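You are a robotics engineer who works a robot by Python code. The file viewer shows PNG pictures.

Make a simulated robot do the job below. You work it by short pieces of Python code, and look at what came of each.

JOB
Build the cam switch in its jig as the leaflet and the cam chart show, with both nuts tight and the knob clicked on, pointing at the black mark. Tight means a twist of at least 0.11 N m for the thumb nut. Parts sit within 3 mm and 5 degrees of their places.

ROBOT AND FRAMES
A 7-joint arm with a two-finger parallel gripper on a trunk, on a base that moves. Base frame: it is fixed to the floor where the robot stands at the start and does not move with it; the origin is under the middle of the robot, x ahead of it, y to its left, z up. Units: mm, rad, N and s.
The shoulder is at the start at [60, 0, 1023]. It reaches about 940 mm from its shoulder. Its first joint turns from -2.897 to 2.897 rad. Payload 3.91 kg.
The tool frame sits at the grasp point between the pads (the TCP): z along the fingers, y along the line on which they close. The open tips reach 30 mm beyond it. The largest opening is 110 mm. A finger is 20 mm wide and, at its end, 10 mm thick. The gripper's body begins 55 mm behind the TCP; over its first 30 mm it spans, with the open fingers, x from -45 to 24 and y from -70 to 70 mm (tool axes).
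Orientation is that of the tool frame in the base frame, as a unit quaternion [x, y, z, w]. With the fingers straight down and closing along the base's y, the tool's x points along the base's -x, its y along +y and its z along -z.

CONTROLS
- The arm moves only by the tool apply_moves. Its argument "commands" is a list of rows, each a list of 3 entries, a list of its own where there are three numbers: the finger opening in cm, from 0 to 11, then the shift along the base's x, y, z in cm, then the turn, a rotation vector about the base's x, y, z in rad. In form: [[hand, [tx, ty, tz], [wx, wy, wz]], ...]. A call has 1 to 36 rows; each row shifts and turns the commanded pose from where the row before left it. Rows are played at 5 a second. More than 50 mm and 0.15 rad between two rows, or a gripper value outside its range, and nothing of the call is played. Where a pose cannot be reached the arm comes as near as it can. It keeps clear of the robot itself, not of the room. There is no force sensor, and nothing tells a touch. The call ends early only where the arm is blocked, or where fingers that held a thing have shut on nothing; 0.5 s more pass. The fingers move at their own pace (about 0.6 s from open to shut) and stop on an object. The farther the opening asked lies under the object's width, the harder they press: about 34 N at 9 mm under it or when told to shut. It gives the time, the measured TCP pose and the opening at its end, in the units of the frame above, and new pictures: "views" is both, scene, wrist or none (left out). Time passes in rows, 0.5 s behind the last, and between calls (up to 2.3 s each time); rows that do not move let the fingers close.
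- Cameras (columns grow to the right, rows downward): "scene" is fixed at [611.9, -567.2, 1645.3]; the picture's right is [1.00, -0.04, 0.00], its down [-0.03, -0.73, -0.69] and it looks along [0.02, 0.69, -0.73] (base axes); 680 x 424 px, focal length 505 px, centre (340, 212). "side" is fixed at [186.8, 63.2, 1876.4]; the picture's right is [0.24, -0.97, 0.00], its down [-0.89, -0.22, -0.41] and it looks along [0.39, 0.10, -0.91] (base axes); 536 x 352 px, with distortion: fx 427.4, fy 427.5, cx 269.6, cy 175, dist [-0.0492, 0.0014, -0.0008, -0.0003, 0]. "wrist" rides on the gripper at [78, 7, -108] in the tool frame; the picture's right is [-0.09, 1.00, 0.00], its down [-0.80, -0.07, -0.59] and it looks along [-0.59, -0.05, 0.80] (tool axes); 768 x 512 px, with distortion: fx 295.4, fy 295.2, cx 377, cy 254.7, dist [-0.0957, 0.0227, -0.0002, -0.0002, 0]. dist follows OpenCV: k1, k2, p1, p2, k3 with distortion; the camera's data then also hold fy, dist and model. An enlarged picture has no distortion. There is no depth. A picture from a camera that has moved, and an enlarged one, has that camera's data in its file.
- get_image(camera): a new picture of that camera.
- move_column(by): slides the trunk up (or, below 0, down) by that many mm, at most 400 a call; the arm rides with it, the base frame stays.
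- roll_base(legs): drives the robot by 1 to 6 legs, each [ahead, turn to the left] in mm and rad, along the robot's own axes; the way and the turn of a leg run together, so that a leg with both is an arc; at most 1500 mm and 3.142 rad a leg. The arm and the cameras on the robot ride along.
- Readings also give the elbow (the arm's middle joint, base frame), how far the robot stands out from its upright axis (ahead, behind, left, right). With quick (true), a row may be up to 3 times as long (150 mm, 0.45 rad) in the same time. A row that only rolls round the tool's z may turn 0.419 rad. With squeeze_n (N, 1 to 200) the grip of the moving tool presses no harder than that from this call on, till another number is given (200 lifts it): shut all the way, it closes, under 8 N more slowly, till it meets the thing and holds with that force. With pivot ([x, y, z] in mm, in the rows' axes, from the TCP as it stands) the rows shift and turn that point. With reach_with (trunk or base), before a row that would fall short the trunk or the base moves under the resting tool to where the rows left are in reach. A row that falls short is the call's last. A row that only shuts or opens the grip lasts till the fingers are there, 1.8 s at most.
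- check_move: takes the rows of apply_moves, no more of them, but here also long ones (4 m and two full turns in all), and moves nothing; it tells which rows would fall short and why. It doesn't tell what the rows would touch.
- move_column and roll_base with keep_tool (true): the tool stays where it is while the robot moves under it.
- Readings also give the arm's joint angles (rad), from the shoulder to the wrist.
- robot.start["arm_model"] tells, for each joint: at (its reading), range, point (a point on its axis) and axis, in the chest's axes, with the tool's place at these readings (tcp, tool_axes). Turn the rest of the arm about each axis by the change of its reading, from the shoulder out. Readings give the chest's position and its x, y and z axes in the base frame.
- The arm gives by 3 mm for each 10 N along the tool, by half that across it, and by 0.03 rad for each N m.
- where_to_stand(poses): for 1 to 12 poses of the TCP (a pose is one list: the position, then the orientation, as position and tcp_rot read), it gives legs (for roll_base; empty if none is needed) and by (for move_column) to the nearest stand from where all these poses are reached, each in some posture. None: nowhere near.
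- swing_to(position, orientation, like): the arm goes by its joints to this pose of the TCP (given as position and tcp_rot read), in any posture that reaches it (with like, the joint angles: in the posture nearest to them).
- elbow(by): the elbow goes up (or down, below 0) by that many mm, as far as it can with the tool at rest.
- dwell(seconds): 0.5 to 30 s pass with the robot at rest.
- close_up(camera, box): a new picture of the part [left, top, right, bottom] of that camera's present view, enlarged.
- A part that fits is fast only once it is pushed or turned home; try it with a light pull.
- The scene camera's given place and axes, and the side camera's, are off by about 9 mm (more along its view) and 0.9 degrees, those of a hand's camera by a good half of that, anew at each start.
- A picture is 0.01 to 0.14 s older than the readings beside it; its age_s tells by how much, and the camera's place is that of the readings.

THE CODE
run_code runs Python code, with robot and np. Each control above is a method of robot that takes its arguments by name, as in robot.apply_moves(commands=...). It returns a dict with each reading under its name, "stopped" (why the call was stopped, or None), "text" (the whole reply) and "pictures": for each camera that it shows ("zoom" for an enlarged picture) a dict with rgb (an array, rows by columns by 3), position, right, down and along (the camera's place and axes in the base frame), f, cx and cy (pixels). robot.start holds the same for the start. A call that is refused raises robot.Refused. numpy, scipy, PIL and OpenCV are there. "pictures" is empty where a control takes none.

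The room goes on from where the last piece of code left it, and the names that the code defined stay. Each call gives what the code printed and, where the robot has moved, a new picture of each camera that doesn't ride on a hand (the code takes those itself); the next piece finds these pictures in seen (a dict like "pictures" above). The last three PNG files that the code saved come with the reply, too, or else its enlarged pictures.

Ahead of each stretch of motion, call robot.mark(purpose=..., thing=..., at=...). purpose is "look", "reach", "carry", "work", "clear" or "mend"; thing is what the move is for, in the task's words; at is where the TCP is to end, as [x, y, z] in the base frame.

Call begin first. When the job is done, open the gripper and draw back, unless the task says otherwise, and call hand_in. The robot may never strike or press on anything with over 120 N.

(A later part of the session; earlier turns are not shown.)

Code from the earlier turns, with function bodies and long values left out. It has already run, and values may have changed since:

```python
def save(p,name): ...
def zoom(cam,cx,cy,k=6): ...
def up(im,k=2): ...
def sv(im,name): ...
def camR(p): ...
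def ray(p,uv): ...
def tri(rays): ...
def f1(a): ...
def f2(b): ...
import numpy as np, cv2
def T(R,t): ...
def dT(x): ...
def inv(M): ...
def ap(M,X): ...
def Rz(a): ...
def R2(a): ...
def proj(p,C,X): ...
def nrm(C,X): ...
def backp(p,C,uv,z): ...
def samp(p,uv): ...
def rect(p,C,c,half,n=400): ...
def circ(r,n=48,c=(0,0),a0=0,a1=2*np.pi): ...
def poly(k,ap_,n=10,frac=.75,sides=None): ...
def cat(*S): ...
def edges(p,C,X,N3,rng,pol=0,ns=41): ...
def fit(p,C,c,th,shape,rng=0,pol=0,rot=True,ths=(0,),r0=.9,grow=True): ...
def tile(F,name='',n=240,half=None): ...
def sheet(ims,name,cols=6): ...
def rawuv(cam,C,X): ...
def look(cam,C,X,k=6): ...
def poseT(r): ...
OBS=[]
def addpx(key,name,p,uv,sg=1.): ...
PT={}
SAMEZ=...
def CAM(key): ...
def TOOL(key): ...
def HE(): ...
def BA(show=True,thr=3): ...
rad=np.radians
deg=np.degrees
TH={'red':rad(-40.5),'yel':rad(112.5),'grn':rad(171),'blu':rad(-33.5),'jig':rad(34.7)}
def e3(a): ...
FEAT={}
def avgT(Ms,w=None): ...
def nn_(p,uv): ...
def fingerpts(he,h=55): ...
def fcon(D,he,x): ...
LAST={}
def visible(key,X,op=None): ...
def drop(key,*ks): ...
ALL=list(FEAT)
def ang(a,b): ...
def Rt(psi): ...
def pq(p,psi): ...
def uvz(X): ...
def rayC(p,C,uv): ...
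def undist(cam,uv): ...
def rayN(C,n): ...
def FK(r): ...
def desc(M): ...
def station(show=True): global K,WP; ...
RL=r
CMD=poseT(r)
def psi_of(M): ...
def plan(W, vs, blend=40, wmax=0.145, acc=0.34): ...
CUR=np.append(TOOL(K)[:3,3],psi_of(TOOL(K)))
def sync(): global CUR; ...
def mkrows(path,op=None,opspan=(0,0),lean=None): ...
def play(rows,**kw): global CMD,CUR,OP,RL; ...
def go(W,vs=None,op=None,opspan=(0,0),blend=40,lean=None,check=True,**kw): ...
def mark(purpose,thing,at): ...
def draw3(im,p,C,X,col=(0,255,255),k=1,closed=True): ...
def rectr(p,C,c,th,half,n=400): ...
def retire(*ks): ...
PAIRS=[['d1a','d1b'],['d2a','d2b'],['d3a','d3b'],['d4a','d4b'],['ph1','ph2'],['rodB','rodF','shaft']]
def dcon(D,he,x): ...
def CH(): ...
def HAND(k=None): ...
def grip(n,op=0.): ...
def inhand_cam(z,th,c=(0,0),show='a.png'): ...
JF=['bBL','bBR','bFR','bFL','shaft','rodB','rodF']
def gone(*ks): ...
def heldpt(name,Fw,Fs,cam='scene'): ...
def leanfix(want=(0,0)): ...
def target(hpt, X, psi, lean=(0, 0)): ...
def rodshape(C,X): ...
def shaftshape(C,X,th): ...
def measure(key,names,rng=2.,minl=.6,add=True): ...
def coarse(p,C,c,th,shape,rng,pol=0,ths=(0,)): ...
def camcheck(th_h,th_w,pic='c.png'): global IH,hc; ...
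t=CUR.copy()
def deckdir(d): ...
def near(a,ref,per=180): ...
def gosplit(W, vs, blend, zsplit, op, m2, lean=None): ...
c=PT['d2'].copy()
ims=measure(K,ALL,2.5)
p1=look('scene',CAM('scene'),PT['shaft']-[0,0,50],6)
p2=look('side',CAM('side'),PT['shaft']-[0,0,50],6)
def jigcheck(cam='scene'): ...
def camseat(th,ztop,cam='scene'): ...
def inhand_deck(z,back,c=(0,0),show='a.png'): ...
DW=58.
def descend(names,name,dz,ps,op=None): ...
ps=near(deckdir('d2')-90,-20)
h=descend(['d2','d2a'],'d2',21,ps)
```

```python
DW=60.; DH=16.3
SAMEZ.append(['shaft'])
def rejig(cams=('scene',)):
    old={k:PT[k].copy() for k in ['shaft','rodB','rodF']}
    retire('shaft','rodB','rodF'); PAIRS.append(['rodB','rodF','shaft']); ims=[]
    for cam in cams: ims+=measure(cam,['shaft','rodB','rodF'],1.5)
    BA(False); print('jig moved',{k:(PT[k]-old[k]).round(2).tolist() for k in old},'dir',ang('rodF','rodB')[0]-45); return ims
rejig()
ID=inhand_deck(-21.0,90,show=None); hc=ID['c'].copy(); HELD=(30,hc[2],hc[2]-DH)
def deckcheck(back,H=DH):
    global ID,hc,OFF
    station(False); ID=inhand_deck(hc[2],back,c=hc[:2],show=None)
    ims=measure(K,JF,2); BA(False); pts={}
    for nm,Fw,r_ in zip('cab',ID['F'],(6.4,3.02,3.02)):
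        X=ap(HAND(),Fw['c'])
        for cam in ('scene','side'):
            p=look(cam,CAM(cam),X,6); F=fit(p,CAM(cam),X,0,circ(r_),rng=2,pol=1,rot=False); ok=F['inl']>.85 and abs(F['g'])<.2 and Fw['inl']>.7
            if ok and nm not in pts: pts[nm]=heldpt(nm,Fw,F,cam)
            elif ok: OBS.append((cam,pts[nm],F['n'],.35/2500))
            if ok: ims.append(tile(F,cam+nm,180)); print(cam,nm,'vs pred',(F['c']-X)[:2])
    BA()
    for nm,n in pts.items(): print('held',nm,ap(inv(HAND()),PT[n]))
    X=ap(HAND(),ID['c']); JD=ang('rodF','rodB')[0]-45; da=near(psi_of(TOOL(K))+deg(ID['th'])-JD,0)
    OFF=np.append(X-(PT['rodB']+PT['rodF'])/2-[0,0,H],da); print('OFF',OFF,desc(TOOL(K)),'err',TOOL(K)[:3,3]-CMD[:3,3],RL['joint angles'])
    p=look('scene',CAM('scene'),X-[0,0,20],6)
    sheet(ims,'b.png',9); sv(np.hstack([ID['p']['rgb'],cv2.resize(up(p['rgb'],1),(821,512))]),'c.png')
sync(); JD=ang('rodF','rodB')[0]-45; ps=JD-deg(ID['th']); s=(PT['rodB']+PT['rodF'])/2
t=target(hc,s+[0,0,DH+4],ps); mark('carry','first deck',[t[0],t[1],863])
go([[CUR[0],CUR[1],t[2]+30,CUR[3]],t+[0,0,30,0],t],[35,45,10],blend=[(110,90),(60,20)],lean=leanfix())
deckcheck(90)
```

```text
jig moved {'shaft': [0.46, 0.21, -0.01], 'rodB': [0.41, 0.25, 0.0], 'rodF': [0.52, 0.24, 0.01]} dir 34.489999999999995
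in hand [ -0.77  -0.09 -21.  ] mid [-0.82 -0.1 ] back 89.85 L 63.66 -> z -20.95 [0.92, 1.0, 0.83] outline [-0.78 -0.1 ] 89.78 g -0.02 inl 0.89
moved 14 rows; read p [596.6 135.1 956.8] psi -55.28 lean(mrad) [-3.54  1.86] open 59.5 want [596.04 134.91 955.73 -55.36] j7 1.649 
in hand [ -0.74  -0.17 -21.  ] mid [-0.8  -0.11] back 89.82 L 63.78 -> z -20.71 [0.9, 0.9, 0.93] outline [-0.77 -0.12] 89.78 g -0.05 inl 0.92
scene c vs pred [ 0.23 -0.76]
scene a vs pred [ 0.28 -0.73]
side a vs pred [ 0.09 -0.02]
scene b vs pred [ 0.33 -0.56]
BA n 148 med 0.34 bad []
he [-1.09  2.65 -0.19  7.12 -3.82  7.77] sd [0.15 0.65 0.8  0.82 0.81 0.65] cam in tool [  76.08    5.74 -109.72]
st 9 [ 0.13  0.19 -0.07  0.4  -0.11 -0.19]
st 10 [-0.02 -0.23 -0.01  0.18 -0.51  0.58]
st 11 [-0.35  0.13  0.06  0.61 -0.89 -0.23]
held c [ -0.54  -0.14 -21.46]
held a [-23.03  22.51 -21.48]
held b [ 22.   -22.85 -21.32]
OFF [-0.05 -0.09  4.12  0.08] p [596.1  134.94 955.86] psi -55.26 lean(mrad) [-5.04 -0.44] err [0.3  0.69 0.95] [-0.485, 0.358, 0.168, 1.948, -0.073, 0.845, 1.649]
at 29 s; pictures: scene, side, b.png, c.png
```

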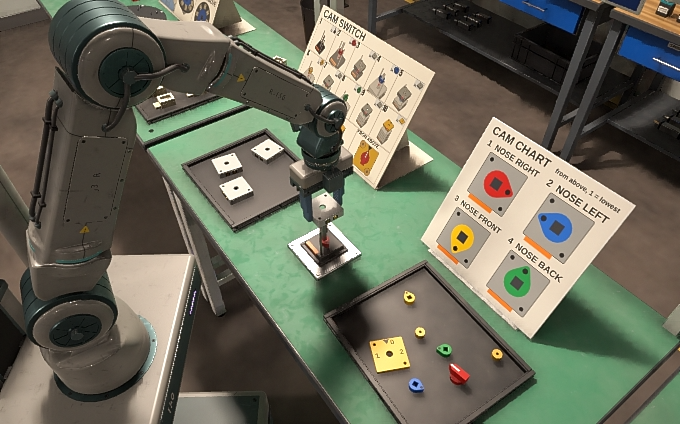

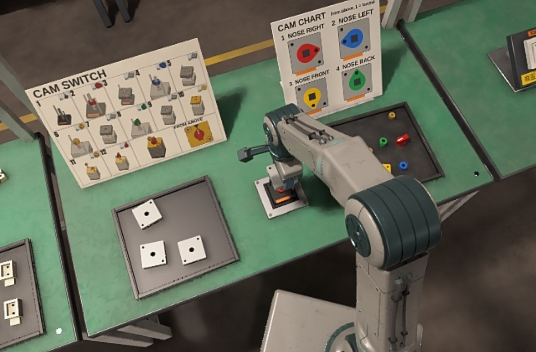

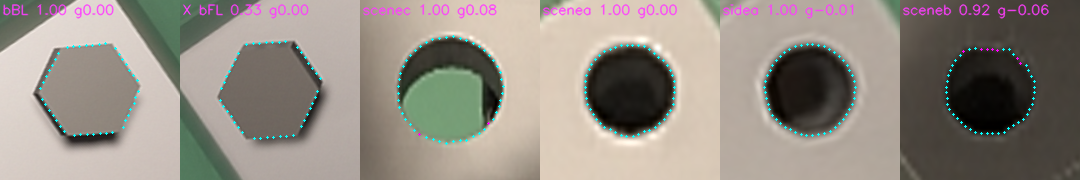

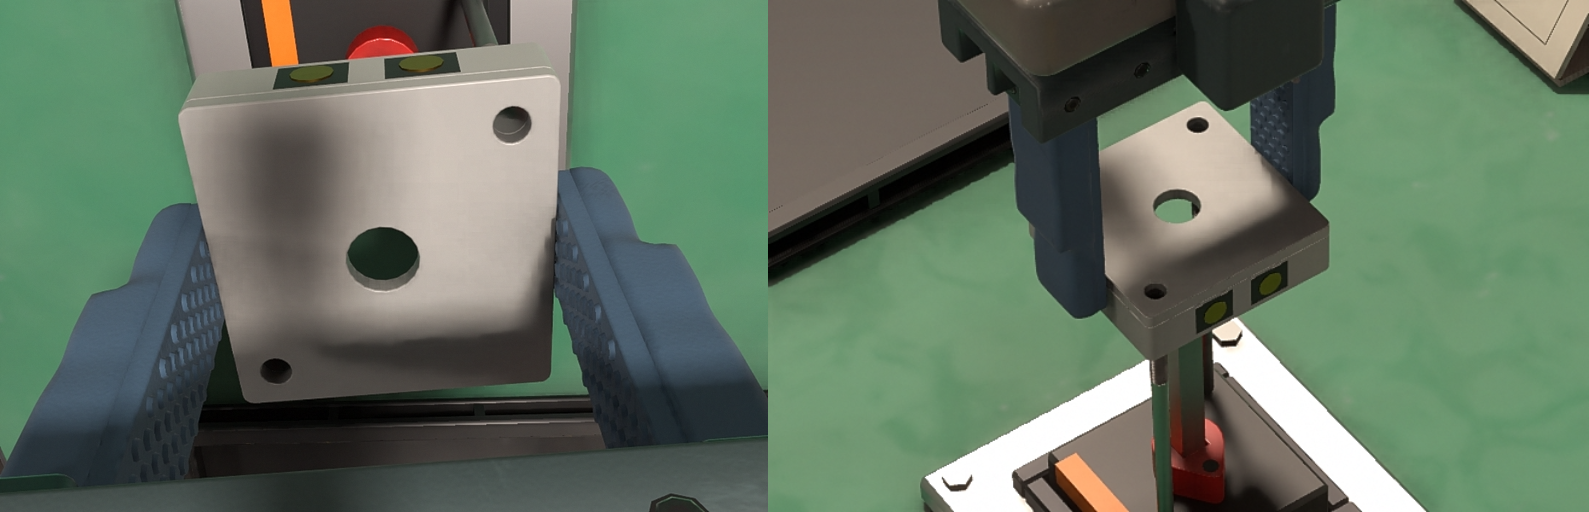

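```python
hc=np.array([-.54,-.14,-21.4]); sync(); t=CUR+[0,.15,-11,0]
go([t],[4]); deckcheck(90)
```

```text
moved 5 rows; read p [594.8 134.4 944.6] psi -55.28 lean(mrad) [-3.54  1.86] open 59.5 want [596.1  135.09 944.86 -55.26] j7 1.651 
in hand [ -0.51  -0.2  -21.4 ] mid [-0.57 -0.13] back 89.83 L 64.00 -> z -20.67 [0.9, 0.93, 0.96] outline [-0.52 -0.14] 89.79 g 0.04 inl 0.93
scene c vs pred [0.1  1.02]
scene a vs pred [0.17 0.97]
side a vs pred [0.32 0.33]
scene b vs pred [0.2  1.35]
BA n 156 med 0.34 bad []
he [-1.09  2.65 -0.22  7.18 -3.84  7.66] sd [0.14 0.65 0.8  0.81 0.81 0.64] cam in tool [  76.1     5.74 -109.75]
st 10 [ 0.03 -0.26  0.01  0.13 -0.51  0.59]
st 11 [-0.33  0.05  0.07  0.45 -0.93 -0.13]
st 12 [-0.29  0.67 -0.13  0.86  0.16 -0.48]
held c [ -0.95  -0.1  -20.78]
held a [-23.35  22.43 -20.76]
held b [ 21.5  -22.72 -20.68]
OFF [ 0.23 -0.67 -7.63  0.1 ] p [596.18 134.55 944.54] psi -55.23 lean(mrad) [-5.38  0.29] err [0.37 0.15 0.63] [-0.487, 0.375, 0.164, 1.958, -0.077, 0.817, 1.651]
at 30 s; pictures: scene, side, b.png, c.png
```

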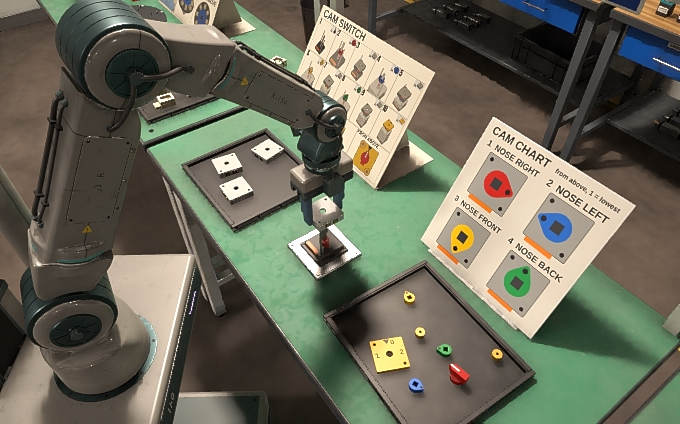

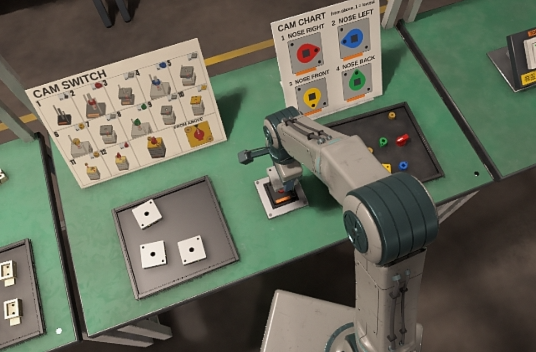

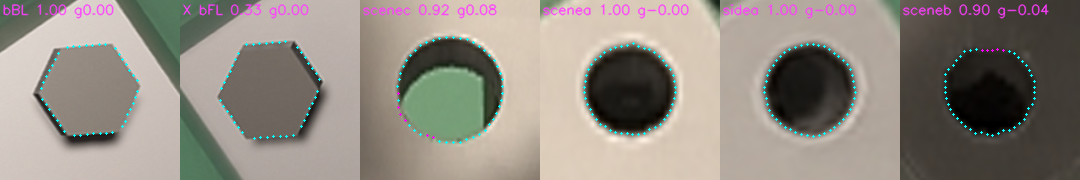

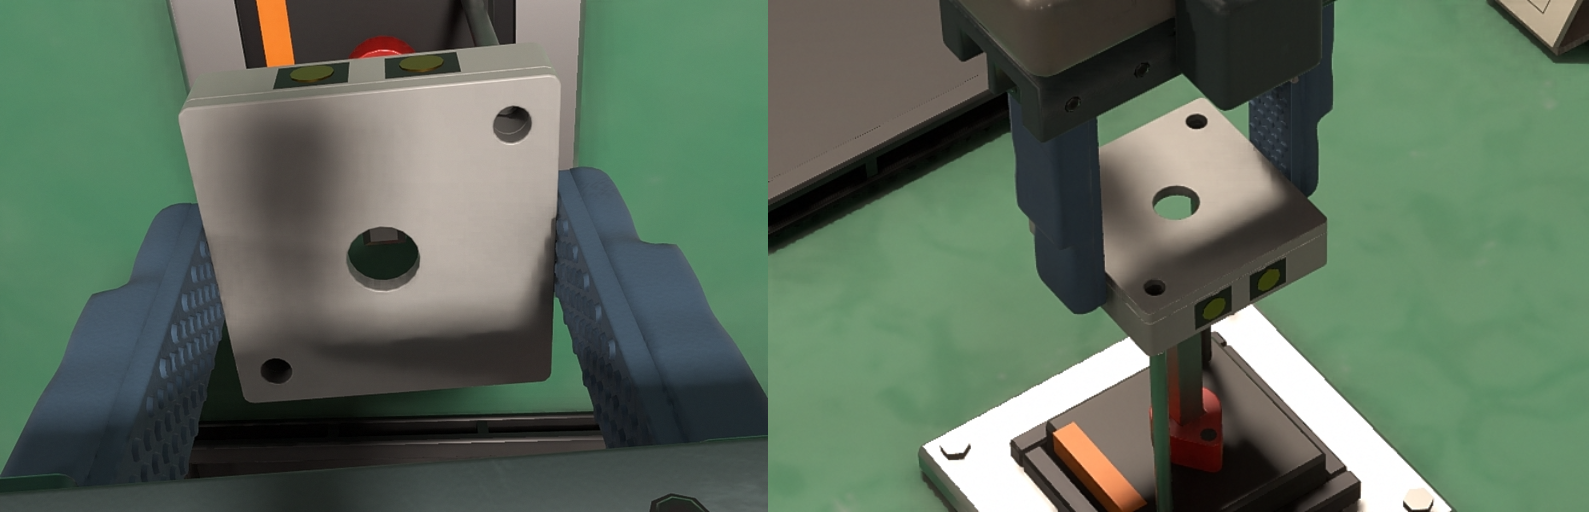

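```python
hc=np.array([-.85,-.14,-20.85]); sync(); t=CUR+[-.1,.2,0,0]; t[2]=862.7
go([CUR+[-.05,.1,-11,0],t],[6,13],blend=2,lean=np.array(leanfix())*.6)
def seatcheck(back):
    global ID
    station(False); ID=inhand_deck(hc[2],back,c=hc[:2],show=None); ims=measure(K,['bBL','bBR','bFL','bFR'],2); BA(False)
    print(desc(TOOL(K)),'err',TOOL(K)[:3,3]-CMD[:3,3],'top',ap(HAND(),hc))
    p=look('scene',CAM('scene'),ap(HAND(),hc),6); sv(np.hstack([up(ID['p']['rgb'],1.25),cv2.resize(up(p['rgb'],1),(1026,640),interpolation=cv2.INTER_CUBIC)]),'c.png')
seatcheck(90)
```

```text
moved 10 rows; read p [595.2 134.  862.8] psi -55.18 lean(mrad) [2.7  0.85] open 59.6 want [596.08 134.75 862.7  -55.23] j7 1.684 
in hand [ -0.83  -0.19 -20.85] mid [-0.88 -0.11] back 89.84 L 63.73 -> z -20.66 [0.74, 0.71, 0.72] outline [-0.85 -0.07] 89.80 g -0.08 inl 0.72
p [595.74 134.45 863.25] psi -55.23 lean(mrad) [ 2.35 -0.04] err [ 0.03 -0.15  1.17] top [595.19 135.07 842.4 ]
at 33 s; pictures: scene, side, c.png
```

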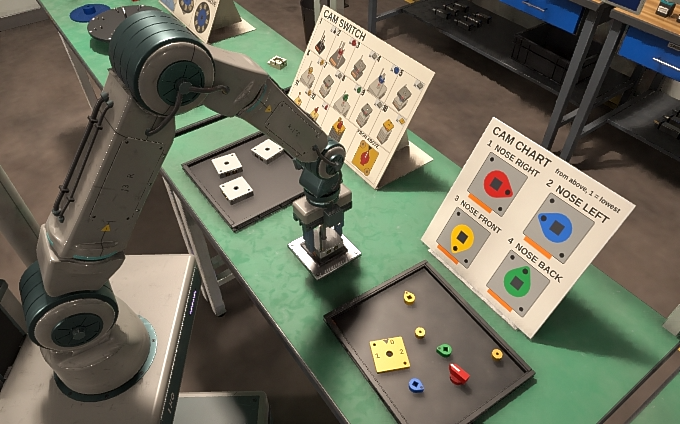

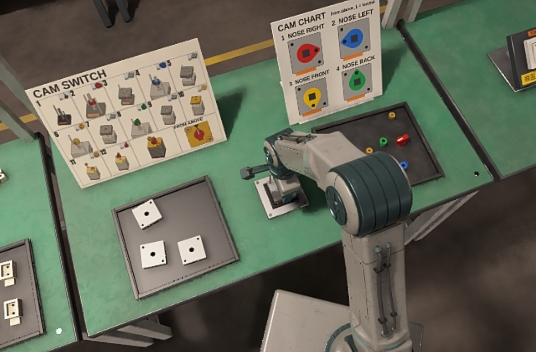

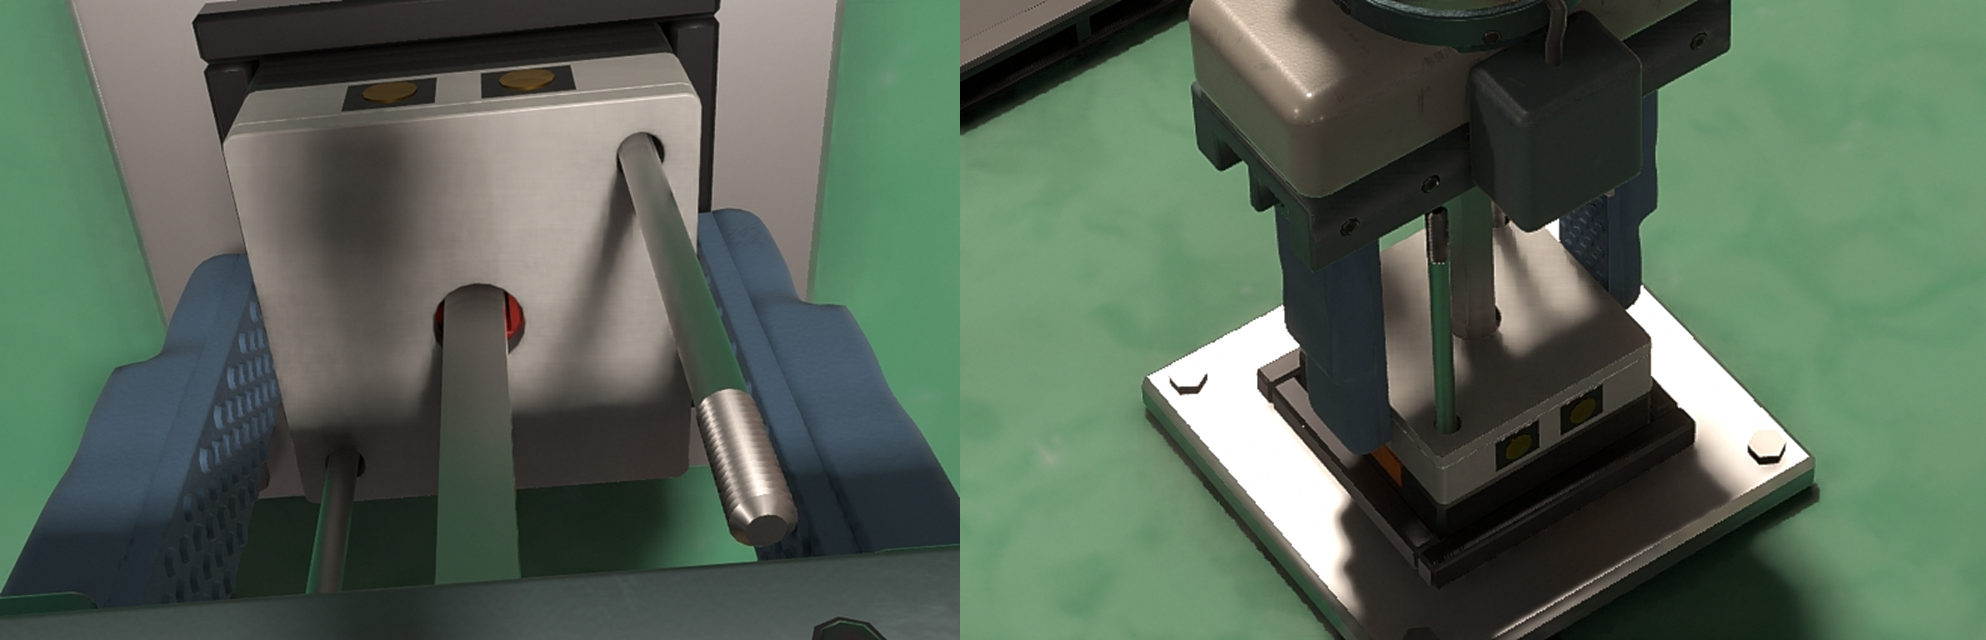

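```python
sync(); mark('clear','first deck',[CUR[0],CUR[1],965]); play([[7.0,[0,0,0],[0,0,0]]]); HELD=None
c=PT['blu'].copy(); ps=deg(TH['blu'])-9
gosplit([[CUR[0],CUR[1],995,CUR[3]],[c[0],c[1],955,ps],[c[0],c[1],c[2]+44,ps]],[30,45,30],[(35,60),(90,70)],965,3.4,('reach','blue cam',c+[0,0,22]))
station(False); sv(WP['rgb'],'a.png'); ims=measure(K,ALL,2.5); sheet(ims,'b.png',9); BA(); print(desc(TOOL(K)),ap(inv(HAND()),PT['blu']))
def viewjig(z=50):
    p1=look('scene',CAM('scene'),PT['shaft']-[0,0,z],6); p2=look('side',CAM('side'),PT['shaft']-[0,0,z],6)
    sv(np.hstack([up(p1['rgb'],1.5),cv2.resize(up(p2['rgb'],1),(971,636),interpolation=cv2.INTER_CUBIC)]),'c.png'); return p1,p2
def topz(z,ps):
    X=np.append(PT['shaft'][:2],z); rays=[]
    for cam,p in zip(('scene','side'),ps):
        O=fit(p,CAM(cam),X,rad(34.4),poly(4,29.85,30,.85),rng=2,r0=.7); print(cam,'top outline',O['c']-X,round(deg(O['th']),2),round(O['g'],2),round(O['inl'],2)); rays.append(rayN(CAM(cam),O['n']))
    print('tri',tri(rays))
pp=viewjig(); jigcheck(); jigcheck('side'); topz(841.8,pp)
```

```text
moved 1 rows; read p [595.1 134.5 861.8] psi -55.18 lean(mrad) [2.7  0.85] open 69.9 want [595.74 134.45 863.25 -55.23] j7 1.686 
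moved 17 rows; read p [ 747.3 -174.6  858.7] psi -42.56 lean(mrad) [ 1.14 -2.59] open 34.1 want [ 748.6  -174.39  857.51  -42.1 ] j7 0.689 
BA n 165 med 0.32 bad []
he [-1.08  2.67 -0.21  7.32 -3.92  7.81] sd [0.14 0.64 0.8  0.79 0.76 0.6 ] cam in tool [  76.08    5.75 -109.75]
st 12 [-0.26  0.64 -0.12  0.92  0.19 -0.48]
st 13 [-0.42  0.17 -0.51 -0.17  0.05  0.38]
st 14 [ 0.12  0.41  0.62 -0.36  0.13 -0.32]
p [ 747.26 -174.51  857.02] psi -42.50 lean(mrad) [ 2.85 -2.27] [  0.76   0.85 -43.37]
jig scene {'shaft': ([-0.48, 0.57], 0.3), 'rodB': ([0.67, 1.22], 0.39), 'rodF': ([0.46, -0.37], 0.4)}
jig side {'shaft': ([-0.46, -0.58], 0.94), 'rodB': ([-0.3, -0.48], 0.75), 'rodF': ([-0.32, -0.64], 0.67)}
scene top outline [-1.71 -0.97  0.  ] 34.37 -0.06 0.25
side top outline [ 0.02 -0.5   0.  ] 34.49 0.17 0.67
tri (array([594.31, 134.6 , 842.44]), [0.8165816809899228, 0.8165816809899457])
at 37 s; pictures: scene, side, a.png, b.png, c.png
```

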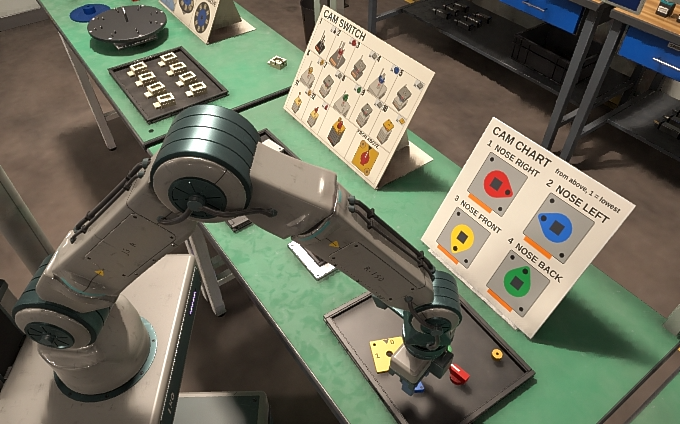

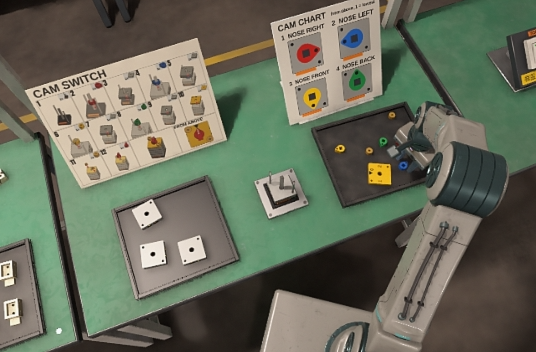

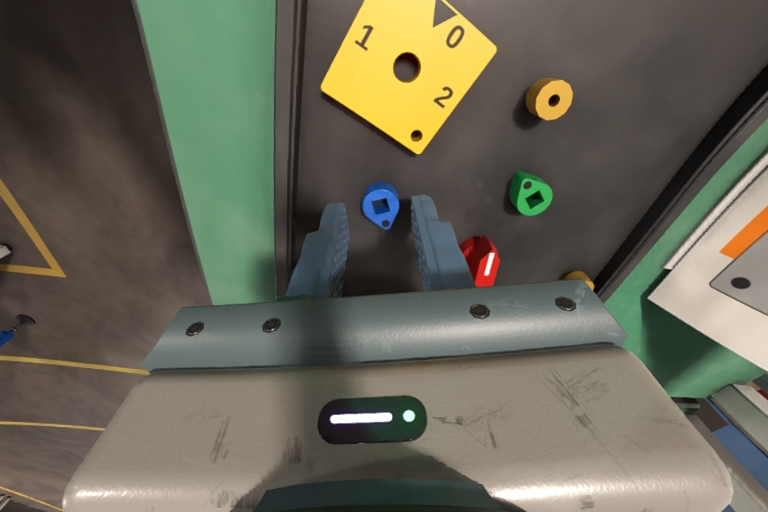

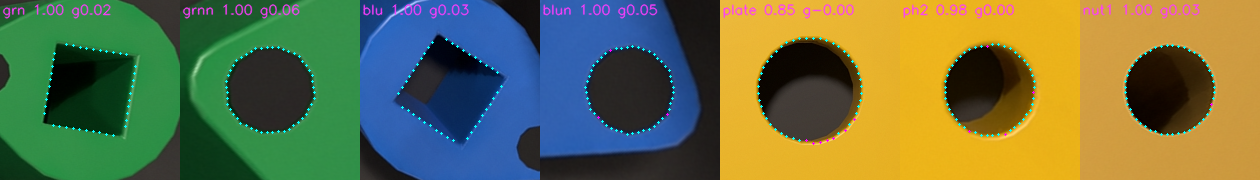

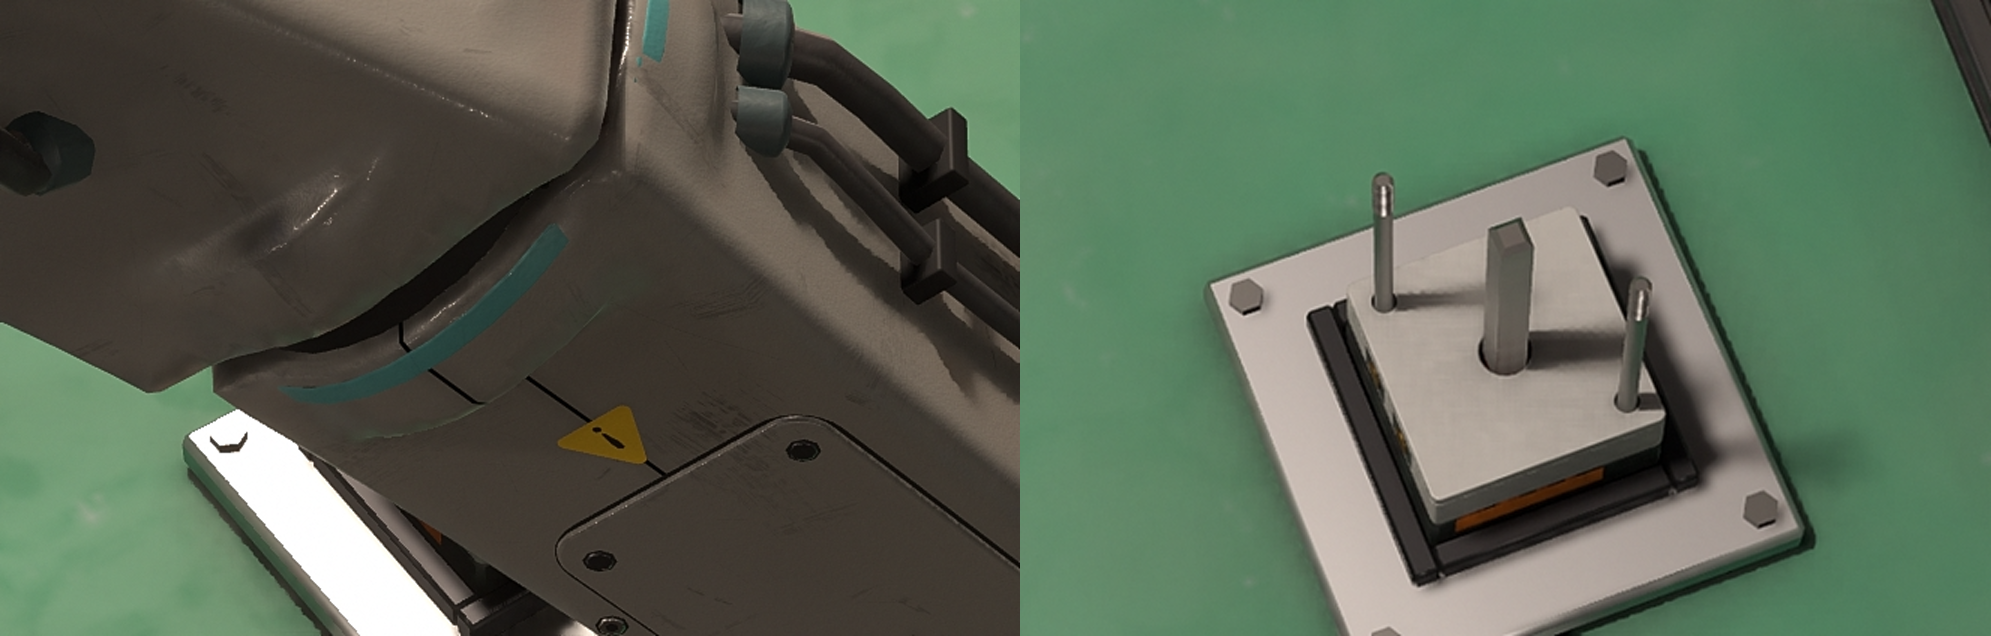

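```python
KNOBP=[(K,look('wrist',CAM(K),PT['knob'],5))]
rejig(('side',))
h=descend(['blu'],'blu',22,deg(TH['blu'])-9); L0=TOOL(K)[:2,2].copy()
grip(20); gone('blu','blun'); IH=inhand_cam(h[2]+.2,9); hc=IH['c'].copy(); HELD=(11,hc[2],hc[2]-12)
assert 19<RL['opening']<21.5 and abs(hc[:2]).max()<2.5 and abs(deg(IH['th'])-9)<4
sync(); JD=ang('rodF','rodB')[0]-45; ps=JD+90-deg(IH['th']); t=target(hc,PT['shaft']+[0,0,11.8+4.5],ps)
mark('carry','blue cam',[t[0],t[1],876])
go([[CUR[0],CUR[1],CUR[2]+15,CUR[3]],[CUR[0],CUR[1],t[2]+30,CUR[3]+40],t+[0,0,30,0],t],[20,40,45,10],blend=[5,(70,90),(60,20)],lean=leanfix())
camcheck(9,JD+90)
```

```text
jig moved {'shaft': [-0.41, -0.57, -0.0], 'rodB': [-0.39, -0.55, 0.02], 'rodF': [-0.35, -0.59, 0.01]} dir 34.519999999999996
moved 4 rows; read p [ 747.9 -173.7  834.7] psi -41.94 lean(mrad) [ 1.87 -0.72] open 34.1 want [ 748.51 -174.49  835.66  -42.1 ] j7 0.684 
BA n 175 med 0.32 bad []
he [-1.08  2.71 -0.19  7.44 -3.87  7.84] sd [0.13 0.64 0.8  0.78 0.73 0.58] cam in tool [  76.03    5.74 -109.76]
st 13 [-0.4   0.17 -0.47 -0.18  0.03  0.43]
st 14 [ 0.17  0.41  0.75 -0.22  0.13 -0.14]
st 15 [-0.29 -0.06 -0.67 -0.43 -0.08 -0.78]
p [ 749.14 -174.99  835.56] psi -42.00 lean(mrad) [ 2.65 -1.54] [ -0.9   -0.06 -22.02]
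moved 1 rows; read p [ 748.2 -173.9  834.9] psi -41.94 lean(mrad) [-2.58 -1.15] open 19.9 want [ 748.51 -174.49  835.66  -42.1 ] j7 0.682 
in hand [ -0.48  -0.13 -21.82] th 8.86 g 0.045 inl 1.00 dot 8.97 11.64
moved 24 rows; read p [594.1 136.6 950.6] psi 115.58 lean(mrad) [ 4.45 -0.44] open 19.9 want [594.61 135.31 951.01 115.65] j7 -1.018 
in hand [ -0.43  -0.32 -21.82] th 8.83 g 0.142 inl 0.98 dot 9.93 11.56
pred [-0.59  0.43 16.28] scene [-0.55 -0.15 16.28] 124.59998456850845 0.925
BA n 181 med 0.32 bad []
he [-1.09  2.29 -0.48  7.23 -4.05  7.87] sd [0.12 0.6  0.79 0.68 0.66 0.56] cam in tool [  76.54    5.78 -109.75]
st 14 [ 0.09  0.46  0.78 -0.2   0.07 -0.2 ]
st 15 [-0.37 -0.02 -0.64 -0.42 -0.1  -0.84]
st 16 [ 0.54  0.49 -0.53 -0.52  0.06  0.71]
held [-0.52  0.23 15.86] [ -0.66  -0.32 -22.26]
p [593.48 136.06 950.9 ] psi 115.52 lean(mrad) [3.06 0.27] err [-1.81 -0.01  0.48] [-0.009, 0.463, 0.777, 1.96, -0.421, 0.881, -1.018]
at 45 s; pictures: scene, side, a.png, b.png, c.png
```

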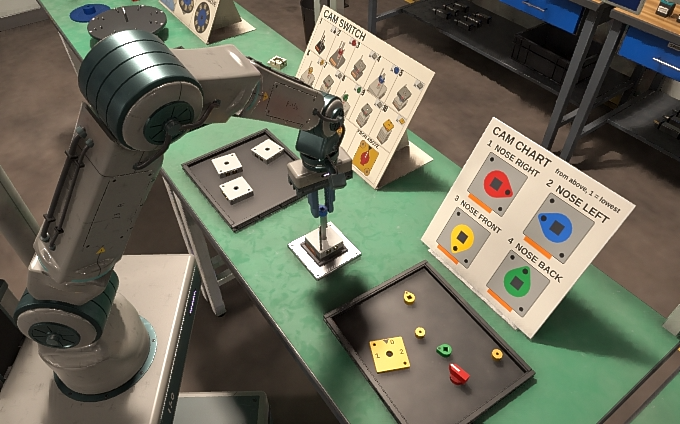

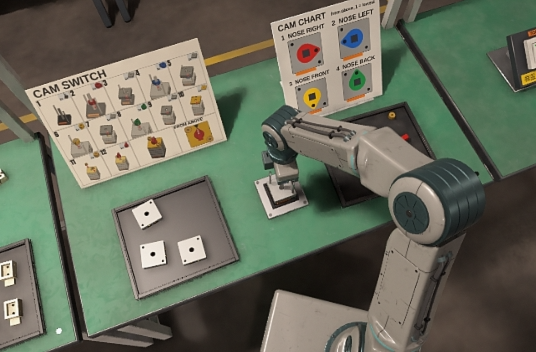

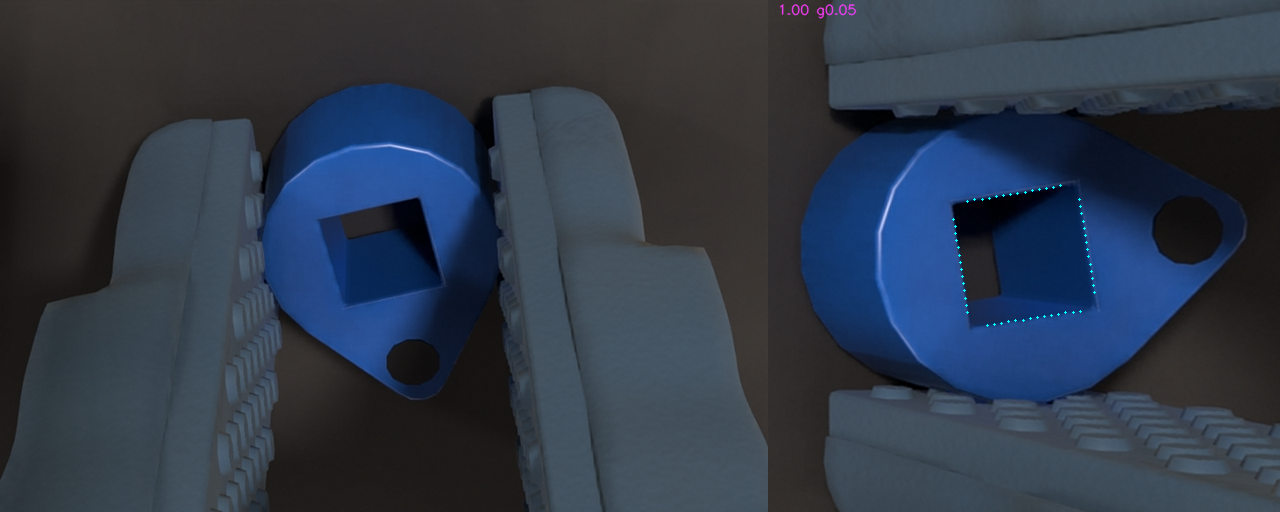

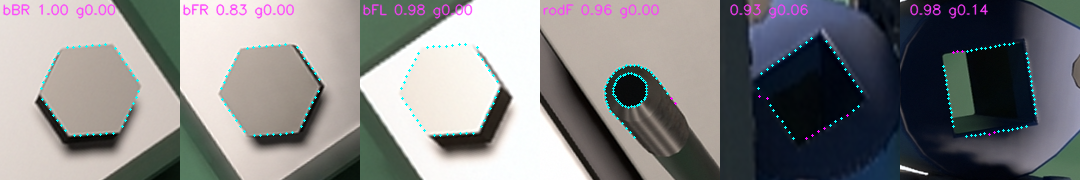

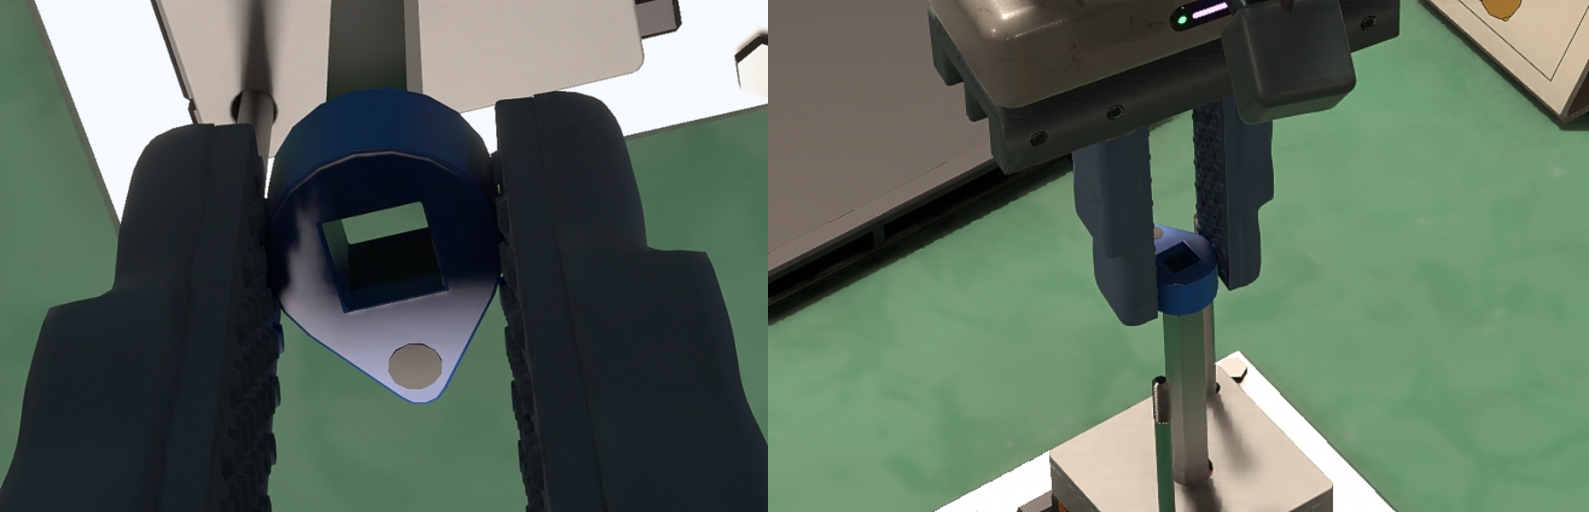

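```python
hc=np.array([-.75,-.15,-22.1]); sync(); t=CUR+[.5,-.15,0,0.05]
ZT=842.0
go([t-[0,0,2.5,0],t-[0,0,10,0],[t[0],t[1],ZT+11.8-hc[2]+.3,t[3]]],[3,4,13],blend=[.5,2],lean=np.array(leanfix())*.5)
def camseatcheck():
    station(False); ims=measure(K,['bBL','bBR','bFL','bFR'],2); BA(False)
    print(desc(TOOL(K)),'err',TOOL(K)[:3,3]-CMD[:3,3],'top',ap(HAND(),hc),RL['joint angles'])
    pw=look('wrist',CH(),hc,6); p=look('scene',CAM('scene'),ap(HAND(),hc),6); sv(np.hstack([pw['rgb'],cv2.resize(up(p['rgb'],1),(821,512),interpolation=cv2.INTER_CUBIC)]),'c.png')
camseatcheck()
```

```text
moved 10 rows; read p [595.6 136.7 875.1] psi 115.73 lean(mrad) [ 1.69 -1.06] open 19.9 want [593.98 135.91 876.2  115.57] j7 -0.918 
p [594.69 135.86 876.67] psi 115.70 lean(mrad) [ 1.34 -1.74] err [-1.1  -0.06  0.95] top [595.18 135.21 854.57] [-0.098, 0.588, 0.667, 2.011, -0.55, 0.726, -0.918]
at 47 s; pictures: scene, side, c.png
```

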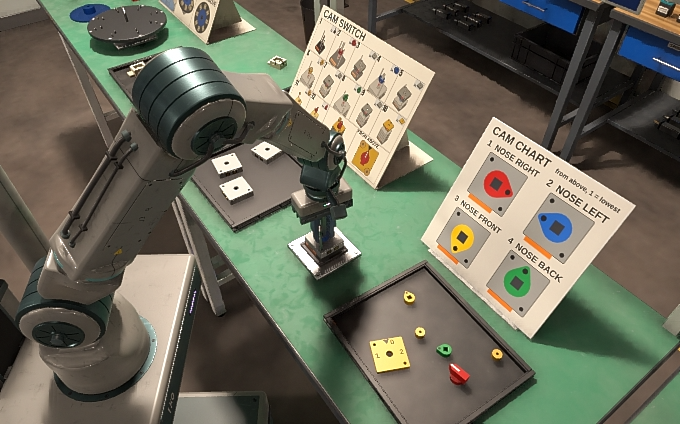

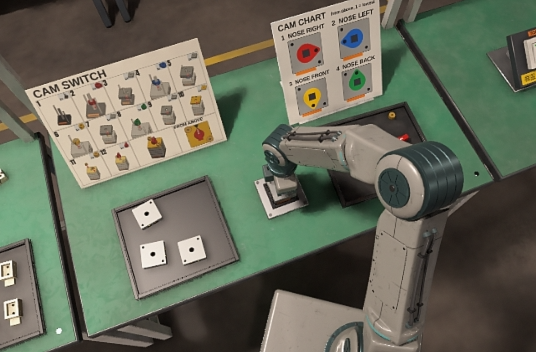

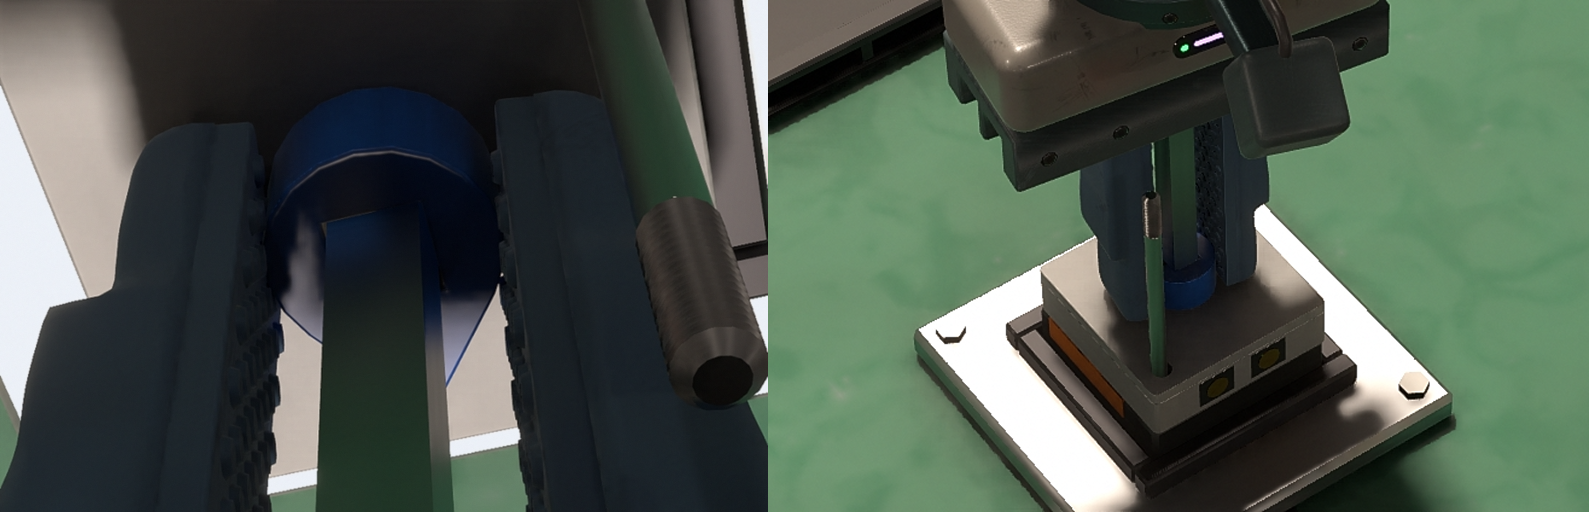

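```python
sync(); mark('clear','blue cam',[CUR[0],CUR[1],965]); play([[2.9,[0,0,0],[0,0,0]]]); HELD=None
c=PT['d3'].copy(); ps=near(deckdir('d3')-90,116); print(ps)
gosplit([[CUR[0],CUR[1],995,CUR[3]],[c[0],c[1],955,ps],[c[0],c[1],c[2]+44,ps]],[30,45,30],[(35,60),(90,70)],950,7.6,('reach','second deck',c+[0,0,19]))
station(False); sv(WP['rgb'],'a.png'); ims=measure(K,ALL,2.5); sheet(ims,'b.png',9); BA(); print(desc(TOOL(K)),ap(inv(HAND()),PT['d3']))
pp=viewjig(); jigcheck(); jigcheck('side')
```

```text
moved 1 rows; read p [595.8 136.5 874.7] psi 115.73 lean(mrad) [ 1.69 -1.06] open 28.9 want [594.69 135.86 876.67 115.7 ] j7 -0.918 
115.99000000000001
moved 16 rows; read p [354.4 410.5 859.9] psi 116.15 lean(mrad) [-2.11 -3.39] open 75.4 want [353.75 410.96 862.1  115.99] j7 -0.237 
BA n 190 med 0.33 bad []
he [-1.1   2.29 -0.48  7.23 -3.95  8.06] sd [0.11 0.59 0.79 0.66 0.61 0.52] cam in tool [  76.55    5.77 -109.75]
st 16 [ 0.53  0.45 -0.51 -0.2   0.08  0.73]
st 17 [ 0.06  0.39 -0.44 -0.88 -0.41  0.05]
st 18 [ 0.04  0.11  0.22 -0.77 -0.18  0.13]
p [354.4  411.2  859.91] psi 116.11 lean(mrad) [-2.33 -3.79] [  0.13   0.44 -41.77]
jig scene {'shaft': ([0.44, -0.02], 0.78), 'rodB': ([0.41, 0.02], 0.83), 'rodF': ([0.41, 0.05], 0.71)}
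jig side {'shaft': ([1.1, 0.39], 0.29), 'rodB': ([0.85, 1.09], 0.49), 'rodF': ([-1.1, 0.14], 0.47)}
at 51 s; pictures: scene, side, a.png, b.png, c.png
```

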